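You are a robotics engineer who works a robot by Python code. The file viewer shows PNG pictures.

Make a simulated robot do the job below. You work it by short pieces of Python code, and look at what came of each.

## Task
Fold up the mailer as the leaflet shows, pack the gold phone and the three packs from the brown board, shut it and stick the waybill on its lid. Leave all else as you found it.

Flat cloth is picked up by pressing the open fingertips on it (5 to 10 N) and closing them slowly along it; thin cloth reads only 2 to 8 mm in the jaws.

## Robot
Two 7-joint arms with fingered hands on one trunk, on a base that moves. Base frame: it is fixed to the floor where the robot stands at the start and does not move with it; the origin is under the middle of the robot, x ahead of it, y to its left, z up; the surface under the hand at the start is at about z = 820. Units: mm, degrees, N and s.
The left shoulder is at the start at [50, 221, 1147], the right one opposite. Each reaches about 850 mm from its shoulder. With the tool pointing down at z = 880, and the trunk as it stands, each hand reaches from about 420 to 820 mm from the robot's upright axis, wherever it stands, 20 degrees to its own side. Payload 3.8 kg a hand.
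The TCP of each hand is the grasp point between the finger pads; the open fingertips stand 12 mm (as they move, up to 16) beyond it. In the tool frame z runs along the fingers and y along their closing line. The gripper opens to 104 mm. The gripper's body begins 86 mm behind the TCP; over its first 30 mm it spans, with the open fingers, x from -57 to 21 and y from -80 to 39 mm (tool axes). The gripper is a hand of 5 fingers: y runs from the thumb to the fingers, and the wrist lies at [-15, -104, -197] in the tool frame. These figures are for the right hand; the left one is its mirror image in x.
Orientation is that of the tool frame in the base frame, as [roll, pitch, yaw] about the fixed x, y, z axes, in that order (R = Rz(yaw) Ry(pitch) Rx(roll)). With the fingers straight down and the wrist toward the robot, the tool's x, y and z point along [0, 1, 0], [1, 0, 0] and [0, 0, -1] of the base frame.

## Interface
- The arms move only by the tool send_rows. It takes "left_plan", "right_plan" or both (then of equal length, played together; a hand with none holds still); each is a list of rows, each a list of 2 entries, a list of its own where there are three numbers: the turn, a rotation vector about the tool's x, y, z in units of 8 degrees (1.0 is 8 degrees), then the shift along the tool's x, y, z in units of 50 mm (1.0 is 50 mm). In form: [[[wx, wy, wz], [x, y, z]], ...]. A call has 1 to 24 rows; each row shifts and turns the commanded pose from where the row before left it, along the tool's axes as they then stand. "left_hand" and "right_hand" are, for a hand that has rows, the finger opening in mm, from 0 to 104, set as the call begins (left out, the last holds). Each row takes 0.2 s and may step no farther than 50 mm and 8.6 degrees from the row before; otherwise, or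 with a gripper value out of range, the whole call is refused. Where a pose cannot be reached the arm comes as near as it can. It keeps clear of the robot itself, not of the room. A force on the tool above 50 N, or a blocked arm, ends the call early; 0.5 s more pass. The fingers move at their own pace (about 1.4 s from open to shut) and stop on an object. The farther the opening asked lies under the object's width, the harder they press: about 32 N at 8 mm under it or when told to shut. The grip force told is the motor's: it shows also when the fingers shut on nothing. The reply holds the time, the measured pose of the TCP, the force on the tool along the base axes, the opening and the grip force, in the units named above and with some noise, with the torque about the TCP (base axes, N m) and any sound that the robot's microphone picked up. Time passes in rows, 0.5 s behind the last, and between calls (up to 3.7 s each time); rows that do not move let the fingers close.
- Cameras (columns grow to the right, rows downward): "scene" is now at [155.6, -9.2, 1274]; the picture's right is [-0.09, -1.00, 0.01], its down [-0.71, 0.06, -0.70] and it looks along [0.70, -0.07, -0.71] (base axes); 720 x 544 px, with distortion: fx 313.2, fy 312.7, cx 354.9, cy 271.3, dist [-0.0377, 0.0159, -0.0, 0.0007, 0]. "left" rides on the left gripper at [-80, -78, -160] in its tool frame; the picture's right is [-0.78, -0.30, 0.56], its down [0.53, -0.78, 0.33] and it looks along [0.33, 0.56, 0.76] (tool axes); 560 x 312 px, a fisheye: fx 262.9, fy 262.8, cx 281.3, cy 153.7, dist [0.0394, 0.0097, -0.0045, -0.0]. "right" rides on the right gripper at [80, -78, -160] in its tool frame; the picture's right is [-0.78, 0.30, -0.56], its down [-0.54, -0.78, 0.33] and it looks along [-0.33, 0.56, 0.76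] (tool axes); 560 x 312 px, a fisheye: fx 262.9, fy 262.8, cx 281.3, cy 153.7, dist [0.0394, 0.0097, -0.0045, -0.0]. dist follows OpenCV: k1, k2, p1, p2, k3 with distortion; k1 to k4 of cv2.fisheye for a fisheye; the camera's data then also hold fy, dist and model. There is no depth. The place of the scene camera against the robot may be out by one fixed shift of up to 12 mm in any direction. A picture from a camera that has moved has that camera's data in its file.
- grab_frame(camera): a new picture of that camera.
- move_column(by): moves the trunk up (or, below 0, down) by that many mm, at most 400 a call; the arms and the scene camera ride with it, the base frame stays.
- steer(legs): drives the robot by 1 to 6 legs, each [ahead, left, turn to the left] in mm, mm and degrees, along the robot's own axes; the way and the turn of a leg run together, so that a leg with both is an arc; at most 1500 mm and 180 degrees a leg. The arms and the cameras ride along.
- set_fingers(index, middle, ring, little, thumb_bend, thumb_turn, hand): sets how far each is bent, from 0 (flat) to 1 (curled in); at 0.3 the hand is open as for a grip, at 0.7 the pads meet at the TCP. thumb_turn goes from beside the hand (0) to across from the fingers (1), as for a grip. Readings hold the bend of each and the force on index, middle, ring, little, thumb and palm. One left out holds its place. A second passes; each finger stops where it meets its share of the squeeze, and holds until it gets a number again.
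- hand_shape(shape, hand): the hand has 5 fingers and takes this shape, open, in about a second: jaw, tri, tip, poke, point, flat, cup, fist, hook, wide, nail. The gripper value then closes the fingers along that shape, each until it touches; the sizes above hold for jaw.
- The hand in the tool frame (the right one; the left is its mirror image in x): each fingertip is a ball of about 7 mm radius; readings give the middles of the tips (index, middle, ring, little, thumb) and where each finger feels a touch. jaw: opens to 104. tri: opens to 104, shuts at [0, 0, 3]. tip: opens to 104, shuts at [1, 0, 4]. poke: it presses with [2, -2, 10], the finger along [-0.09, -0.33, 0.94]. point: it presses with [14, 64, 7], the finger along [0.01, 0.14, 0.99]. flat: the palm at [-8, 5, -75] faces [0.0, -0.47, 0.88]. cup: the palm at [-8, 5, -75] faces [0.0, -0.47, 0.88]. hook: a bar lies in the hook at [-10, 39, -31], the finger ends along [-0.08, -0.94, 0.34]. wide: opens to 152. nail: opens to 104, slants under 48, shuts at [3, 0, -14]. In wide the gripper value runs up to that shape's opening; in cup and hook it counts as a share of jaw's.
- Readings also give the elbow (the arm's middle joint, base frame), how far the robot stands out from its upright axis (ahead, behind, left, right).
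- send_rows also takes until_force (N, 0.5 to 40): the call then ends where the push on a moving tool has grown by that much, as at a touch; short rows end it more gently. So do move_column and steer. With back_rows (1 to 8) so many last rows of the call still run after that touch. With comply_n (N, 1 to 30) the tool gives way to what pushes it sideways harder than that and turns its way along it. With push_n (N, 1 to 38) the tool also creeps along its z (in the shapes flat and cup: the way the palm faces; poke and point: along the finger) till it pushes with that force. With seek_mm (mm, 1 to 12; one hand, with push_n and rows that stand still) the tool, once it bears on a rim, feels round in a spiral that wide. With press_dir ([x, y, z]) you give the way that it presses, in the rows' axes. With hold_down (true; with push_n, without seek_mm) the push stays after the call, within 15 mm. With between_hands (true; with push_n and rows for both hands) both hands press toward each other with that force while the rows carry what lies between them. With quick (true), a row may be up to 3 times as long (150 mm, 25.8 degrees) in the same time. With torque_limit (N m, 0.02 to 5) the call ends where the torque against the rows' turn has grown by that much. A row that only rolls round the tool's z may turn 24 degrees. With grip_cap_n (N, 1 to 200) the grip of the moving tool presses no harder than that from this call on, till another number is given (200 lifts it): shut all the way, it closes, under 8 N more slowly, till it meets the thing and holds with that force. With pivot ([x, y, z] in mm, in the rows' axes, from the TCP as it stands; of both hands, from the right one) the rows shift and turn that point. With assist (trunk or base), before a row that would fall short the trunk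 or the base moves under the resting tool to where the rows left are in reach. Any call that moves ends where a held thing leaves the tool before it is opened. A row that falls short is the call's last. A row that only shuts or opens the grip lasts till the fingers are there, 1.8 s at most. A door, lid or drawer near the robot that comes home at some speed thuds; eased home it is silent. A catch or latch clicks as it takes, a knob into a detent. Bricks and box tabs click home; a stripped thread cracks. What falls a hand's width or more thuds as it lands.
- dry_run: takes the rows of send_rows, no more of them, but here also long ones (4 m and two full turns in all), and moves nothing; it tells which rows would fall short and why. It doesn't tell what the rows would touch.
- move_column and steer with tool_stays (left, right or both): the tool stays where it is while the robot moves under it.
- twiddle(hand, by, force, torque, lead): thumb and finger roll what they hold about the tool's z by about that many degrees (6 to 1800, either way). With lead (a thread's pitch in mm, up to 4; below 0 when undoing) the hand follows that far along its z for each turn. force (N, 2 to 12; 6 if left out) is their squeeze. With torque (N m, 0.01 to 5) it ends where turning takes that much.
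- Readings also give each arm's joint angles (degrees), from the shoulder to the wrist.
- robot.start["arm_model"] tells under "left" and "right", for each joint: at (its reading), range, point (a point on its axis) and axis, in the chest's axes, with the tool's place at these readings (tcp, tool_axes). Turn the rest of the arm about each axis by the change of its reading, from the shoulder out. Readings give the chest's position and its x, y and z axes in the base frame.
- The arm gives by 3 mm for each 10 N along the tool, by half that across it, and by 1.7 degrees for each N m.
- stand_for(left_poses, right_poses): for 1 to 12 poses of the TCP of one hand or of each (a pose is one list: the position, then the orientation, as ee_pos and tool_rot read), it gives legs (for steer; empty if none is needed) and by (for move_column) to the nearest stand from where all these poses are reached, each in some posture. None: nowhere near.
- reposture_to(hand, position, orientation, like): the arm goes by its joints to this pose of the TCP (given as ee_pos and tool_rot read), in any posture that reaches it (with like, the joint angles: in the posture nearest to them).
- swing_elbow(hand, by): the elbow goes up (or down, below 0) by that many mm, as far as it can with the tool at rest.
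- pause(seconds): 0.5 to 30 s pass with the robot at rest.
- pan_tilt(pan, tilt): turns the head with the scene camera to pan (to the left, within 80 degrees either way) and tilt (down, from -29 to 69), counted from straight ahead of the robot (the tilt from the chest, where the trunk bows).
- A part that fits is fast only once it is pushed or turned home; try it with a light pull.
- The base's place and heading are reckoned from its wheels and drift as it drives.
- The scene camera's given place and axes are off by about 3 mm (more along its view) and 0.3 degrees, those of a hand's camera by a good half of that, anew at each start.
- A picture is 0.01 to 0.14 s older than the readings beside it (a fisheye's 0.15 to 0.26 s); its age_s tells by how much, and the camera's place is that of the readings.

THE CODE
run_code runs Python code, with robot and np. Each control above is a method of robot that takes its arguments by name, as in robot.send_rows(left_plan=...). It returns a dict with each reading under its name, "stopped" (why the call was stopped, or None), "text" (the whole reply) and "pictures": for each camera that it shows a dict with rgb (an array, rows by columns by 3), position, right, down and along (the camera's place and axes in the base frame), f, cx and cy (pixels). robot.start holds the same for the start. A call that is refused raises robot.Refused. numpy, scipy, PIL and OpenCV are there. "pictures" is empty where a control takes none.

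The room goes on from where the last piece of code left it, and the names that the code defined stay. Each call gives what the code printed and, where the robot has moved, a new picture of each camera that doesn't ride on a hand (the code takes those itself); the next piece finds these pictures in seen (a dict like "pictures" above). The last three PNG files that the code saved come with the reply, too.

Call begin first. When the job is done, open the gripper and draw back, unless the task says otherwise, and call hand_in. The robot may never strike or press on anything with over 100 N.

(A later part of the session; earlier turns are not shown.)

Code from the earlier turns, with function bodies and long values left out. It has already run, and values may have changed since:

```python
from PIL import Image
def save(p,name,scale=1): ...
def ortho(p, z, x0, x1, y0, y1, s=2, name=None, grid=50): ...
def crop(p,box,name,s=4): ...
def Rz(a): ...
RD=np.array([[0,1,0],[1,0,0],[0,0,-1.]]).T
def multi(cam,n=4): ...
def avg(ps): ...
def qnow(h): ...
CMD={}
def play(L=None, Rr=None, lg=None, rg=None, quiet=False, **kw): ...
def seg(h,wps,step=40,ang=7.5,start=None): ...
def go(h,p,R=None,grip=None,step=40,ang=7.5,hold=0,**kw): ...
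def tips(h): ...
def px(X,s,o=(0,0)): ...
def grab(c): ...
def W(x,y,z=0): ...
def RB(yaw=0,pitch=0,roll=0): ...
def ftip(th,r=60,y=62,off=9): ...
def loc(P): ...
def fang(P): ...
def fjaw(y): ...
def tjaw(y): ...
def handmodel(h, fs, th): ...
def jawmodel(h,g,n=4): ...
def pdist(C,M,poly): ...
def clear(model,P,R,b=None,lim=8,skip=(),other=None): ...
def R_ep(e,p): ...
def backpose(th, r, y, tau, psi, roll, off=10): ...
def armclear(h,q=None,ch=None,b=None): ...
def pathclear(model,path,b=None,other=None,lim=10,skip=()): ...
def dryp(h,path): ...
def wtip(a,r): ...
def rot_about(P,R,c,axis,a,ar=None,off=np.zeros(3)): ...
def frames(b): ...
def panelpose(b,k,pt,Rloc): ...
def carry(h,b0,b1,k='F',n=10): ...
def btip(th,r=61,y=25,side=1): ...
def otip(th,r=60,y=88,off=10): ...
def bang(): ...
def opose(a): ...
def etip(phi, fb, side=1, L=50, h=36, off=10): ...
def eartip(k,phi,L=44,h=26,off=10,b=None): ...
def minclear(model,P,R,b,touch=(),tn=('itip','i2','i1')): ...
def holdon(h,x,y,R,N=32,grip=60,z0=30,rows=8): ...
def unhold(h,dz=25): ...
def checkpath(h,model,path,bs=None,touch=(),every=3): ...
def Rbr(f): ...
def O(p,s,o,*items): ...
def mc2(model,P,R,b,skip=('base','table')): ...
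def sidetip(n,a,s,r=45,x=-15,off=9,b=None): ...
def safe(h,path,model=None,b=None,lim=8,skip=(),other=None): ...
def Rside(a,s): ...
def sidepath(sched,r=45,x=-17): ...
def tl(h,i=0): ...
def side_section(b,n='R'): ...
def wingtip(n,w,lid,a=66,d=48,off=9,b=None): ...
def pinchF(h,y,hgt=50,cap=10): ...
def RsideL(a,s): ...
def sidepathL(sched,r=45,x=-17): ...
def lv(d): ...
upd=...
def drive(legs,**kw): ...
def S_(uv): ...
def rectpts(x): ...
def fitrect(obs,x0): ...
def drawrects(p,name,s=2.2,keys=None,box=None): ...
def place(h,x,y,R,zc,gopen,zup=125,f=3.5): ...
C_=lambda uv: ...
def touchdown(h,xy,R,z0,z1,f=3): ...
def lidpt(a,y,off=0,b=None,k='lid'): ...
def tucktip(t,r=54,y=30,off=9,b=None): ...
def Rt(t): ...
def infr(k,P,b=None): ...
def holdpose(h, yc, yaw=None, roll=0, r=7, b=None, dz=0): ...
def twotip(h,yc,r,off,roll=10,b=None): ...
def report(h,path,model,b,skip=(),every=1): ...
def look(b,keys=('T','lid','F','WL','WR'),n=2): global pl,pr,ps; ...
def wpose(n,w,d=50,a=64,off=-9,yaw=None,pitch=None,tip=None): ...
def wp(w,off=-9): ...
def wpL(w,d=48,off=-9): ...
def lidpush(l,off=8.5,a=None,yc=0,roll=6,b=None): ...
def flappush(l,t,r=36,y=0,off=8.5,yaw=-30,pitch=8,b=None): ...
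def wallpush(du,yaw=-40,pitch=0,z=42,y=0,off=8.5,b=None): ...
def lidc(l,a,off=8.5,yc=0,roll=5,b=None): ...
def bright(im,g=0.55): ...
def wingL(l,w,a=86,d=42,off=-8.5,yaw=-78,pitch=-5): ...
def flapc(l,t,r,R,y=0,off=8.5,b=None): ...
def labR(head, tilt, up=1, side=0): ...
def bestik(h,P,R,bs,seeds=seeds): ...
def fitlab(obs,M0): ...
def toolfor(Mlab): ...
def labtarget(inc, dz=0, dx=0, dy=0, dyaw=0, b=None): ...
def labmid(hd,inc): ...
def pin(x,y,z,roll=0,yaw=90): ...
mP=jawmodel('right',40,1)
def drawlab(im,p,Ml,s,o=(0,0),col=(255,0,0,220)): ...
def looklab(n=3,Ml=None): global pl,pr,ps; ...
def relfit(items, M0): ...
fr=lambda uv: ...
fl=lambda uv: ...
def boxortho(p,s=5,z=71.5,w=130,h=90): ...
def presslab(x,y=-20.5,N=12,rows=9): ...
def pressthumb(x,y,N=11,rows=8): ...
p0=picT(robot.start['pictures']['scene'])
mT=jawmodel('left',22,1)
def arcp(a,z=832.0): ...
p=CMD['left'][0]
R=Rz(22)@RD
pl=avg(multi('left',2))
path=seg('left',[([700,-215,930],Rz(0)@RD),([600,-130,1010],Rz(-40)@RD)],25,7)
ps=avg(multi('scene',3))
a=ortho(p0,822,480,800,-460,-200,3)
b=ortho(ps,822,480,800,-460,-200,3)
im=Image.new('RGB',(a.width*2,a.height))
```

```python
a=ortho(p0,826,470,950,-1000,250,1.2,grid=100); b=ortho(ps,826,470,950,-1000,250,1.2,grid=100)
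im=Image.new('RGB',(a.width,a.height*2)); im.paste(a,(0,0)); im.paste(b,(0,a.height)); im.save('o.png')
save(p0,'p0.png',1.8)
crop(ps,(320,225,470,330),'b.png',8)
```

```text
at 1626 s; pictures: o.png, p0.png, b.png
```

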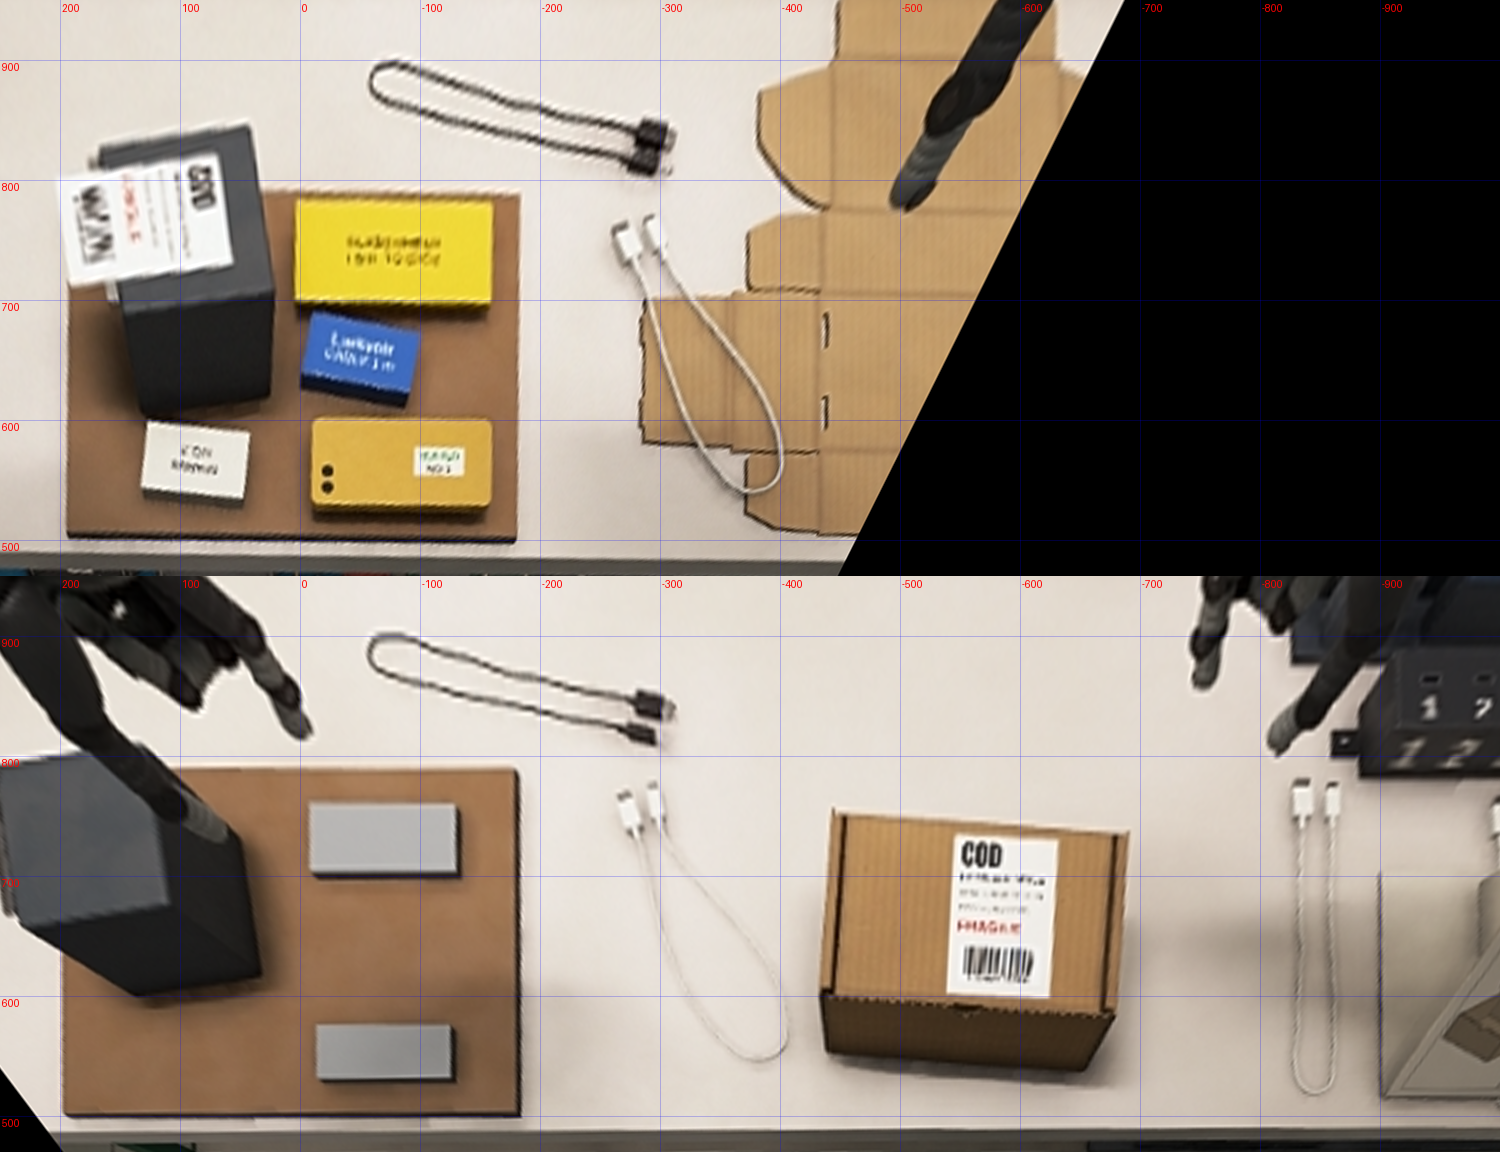

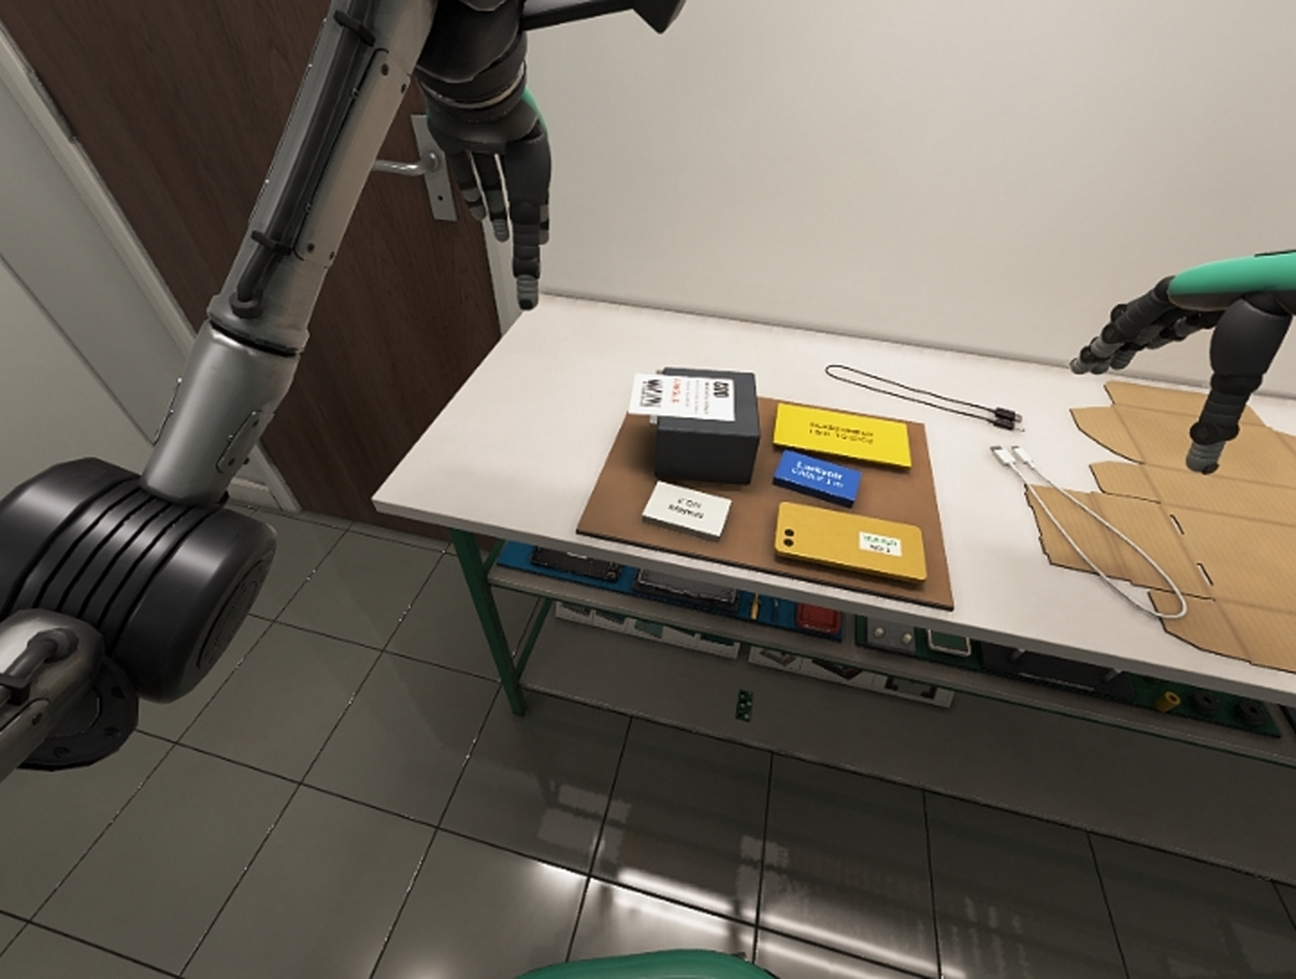

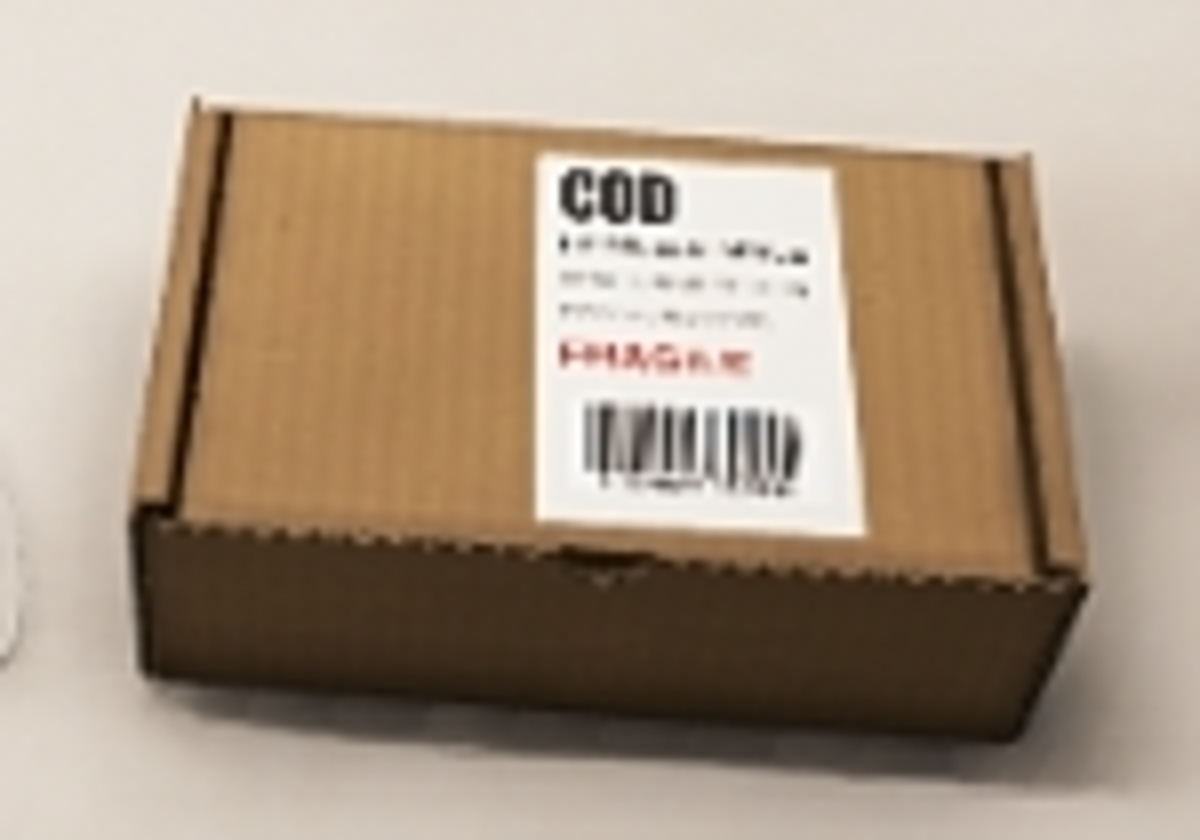

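```python
pr,Rr_=CMD['right']; pl_,Rl_=CMD['left']
pathR=seg('right',[(pr+[0,0,60],Rr_),([540,-680,1080],Rr_)],25,7)
pathL=seg('left',[(pl_+[0,0,50],Rl_),([500,-170,1080],Rl_)],25,7)
okR=safe('right',pathR,mP,lim=15,skip=('packs','bill')); okL=safe('left',pathL,mT,lim=15,skip=('packs','bill'))
print(okR,okL)
if okR and okL:
    r=play(L=pathL+[pathL[-1]]*3,Rr=pathR,lg=104,rg=104)
    r=upd(robot.pause(seconds=5))
    ps=avg(multi('scene',3)); save(ps,'s.png',1.8); crop(ps,(320,225,470,330),'b.png',8)
```

```text
True True
t 1628.2 stopped: None
  left [ 497.6 -169.2 1078.6] [179.9  -0.2  50.1] F [ 0.4 -0.7 -0.2] M [-0.02  0.    0.03] gap 90.4 gf 0.0 ff [0.0, 0.0, 0.1, 0.0, 0.0, 0.0]
  right [ 540.5 -682.3 1079.6] [179.7  -0.2 141. ] F [ 0.4  0.1 -0.2] M [-0.01  0.01  0.03] gap 92.1 gf 0.1 ff [0.0, 0.0, 0.0, 0.1, 0.0, 0.1]
at 1635 s; pictures: scene, s.png, b.png
```

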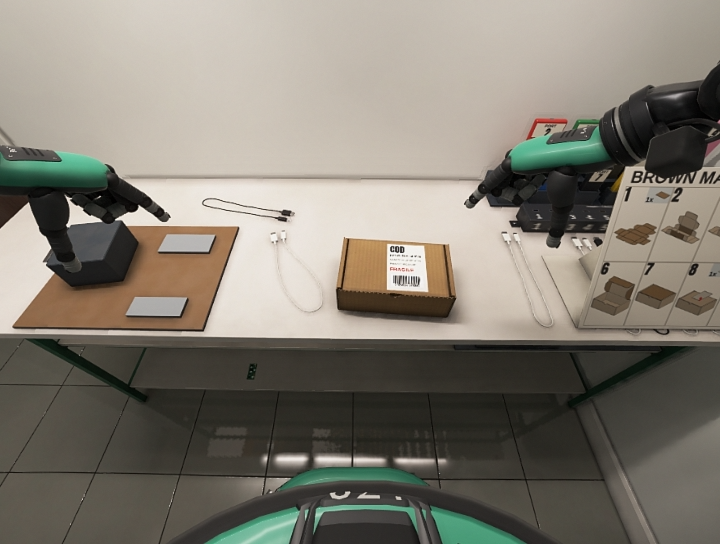

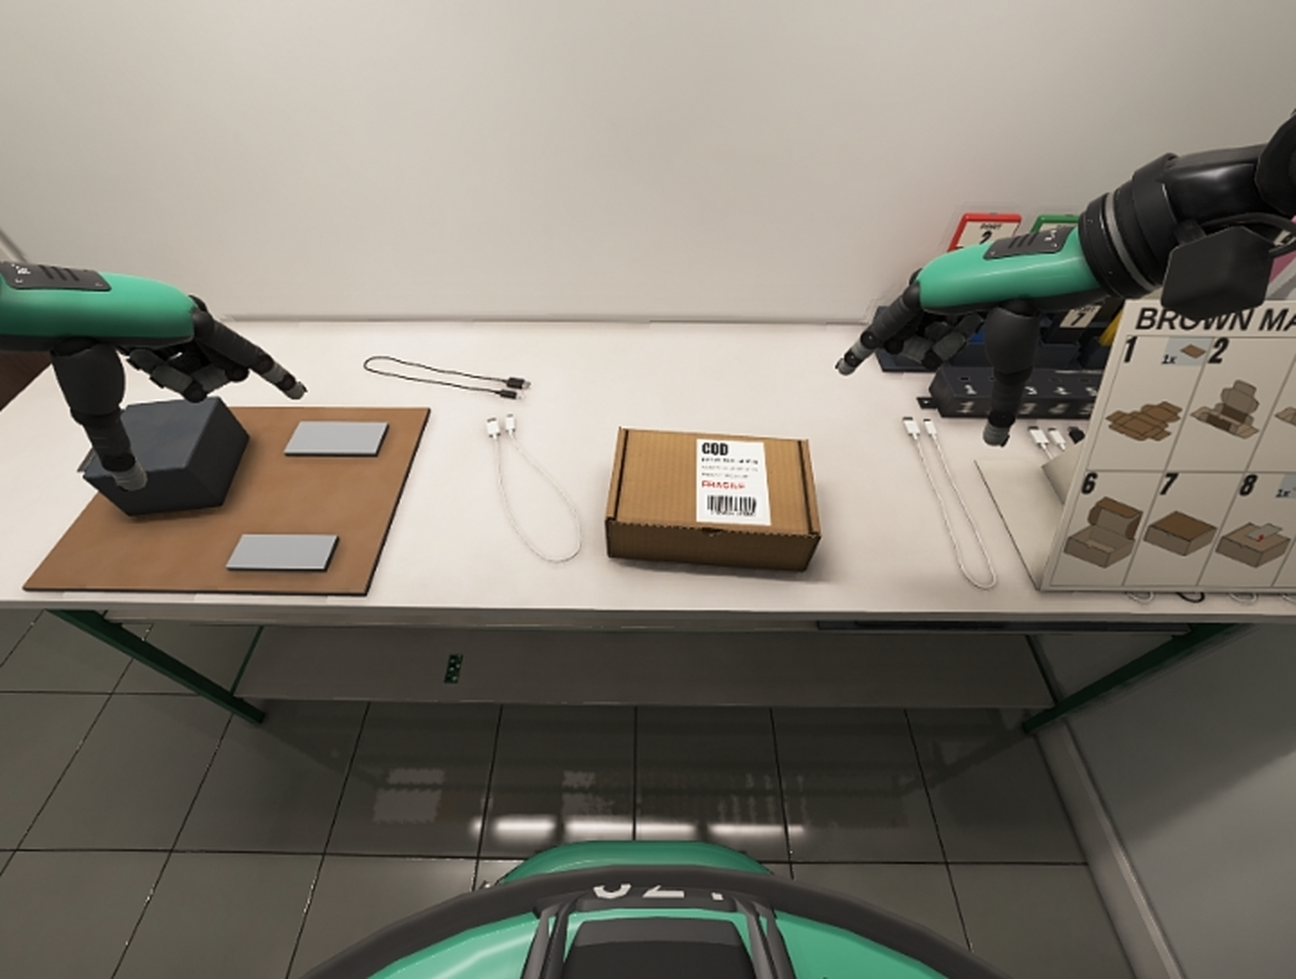

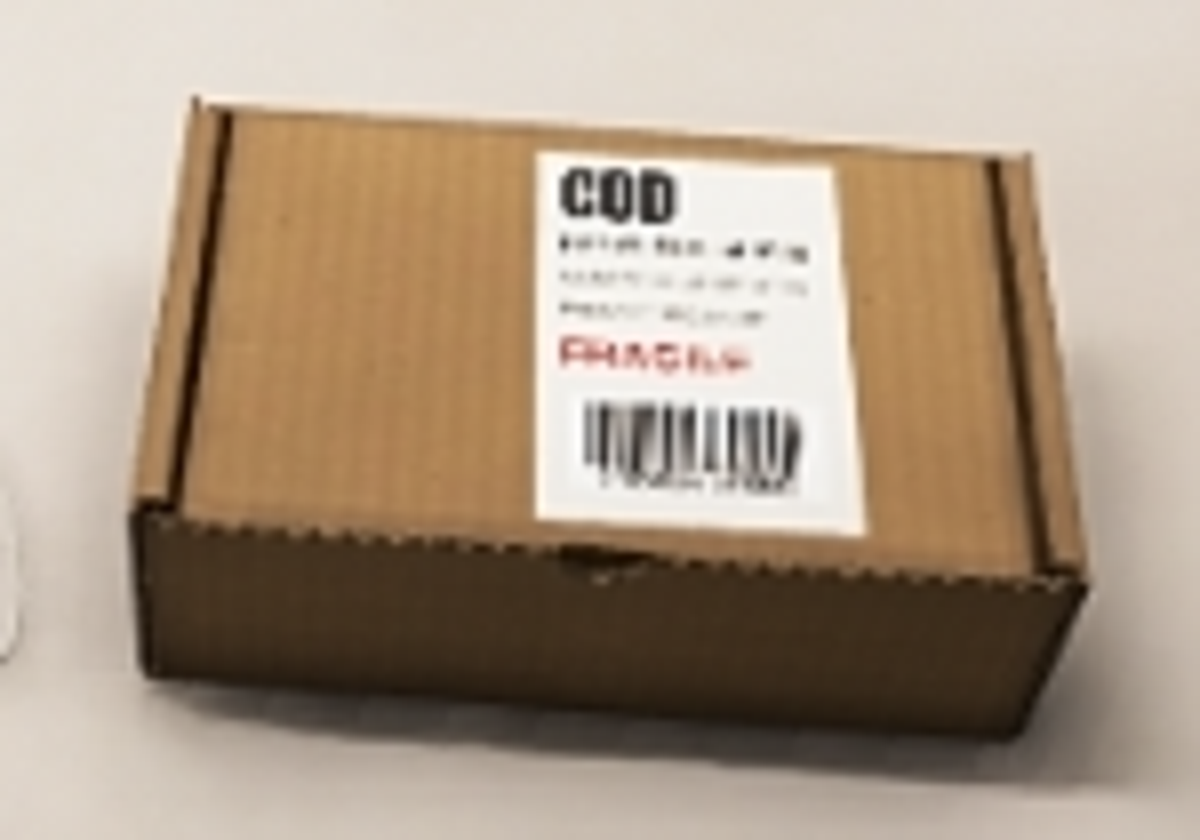

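Request:
hand_in()

```text
Handed in.
```

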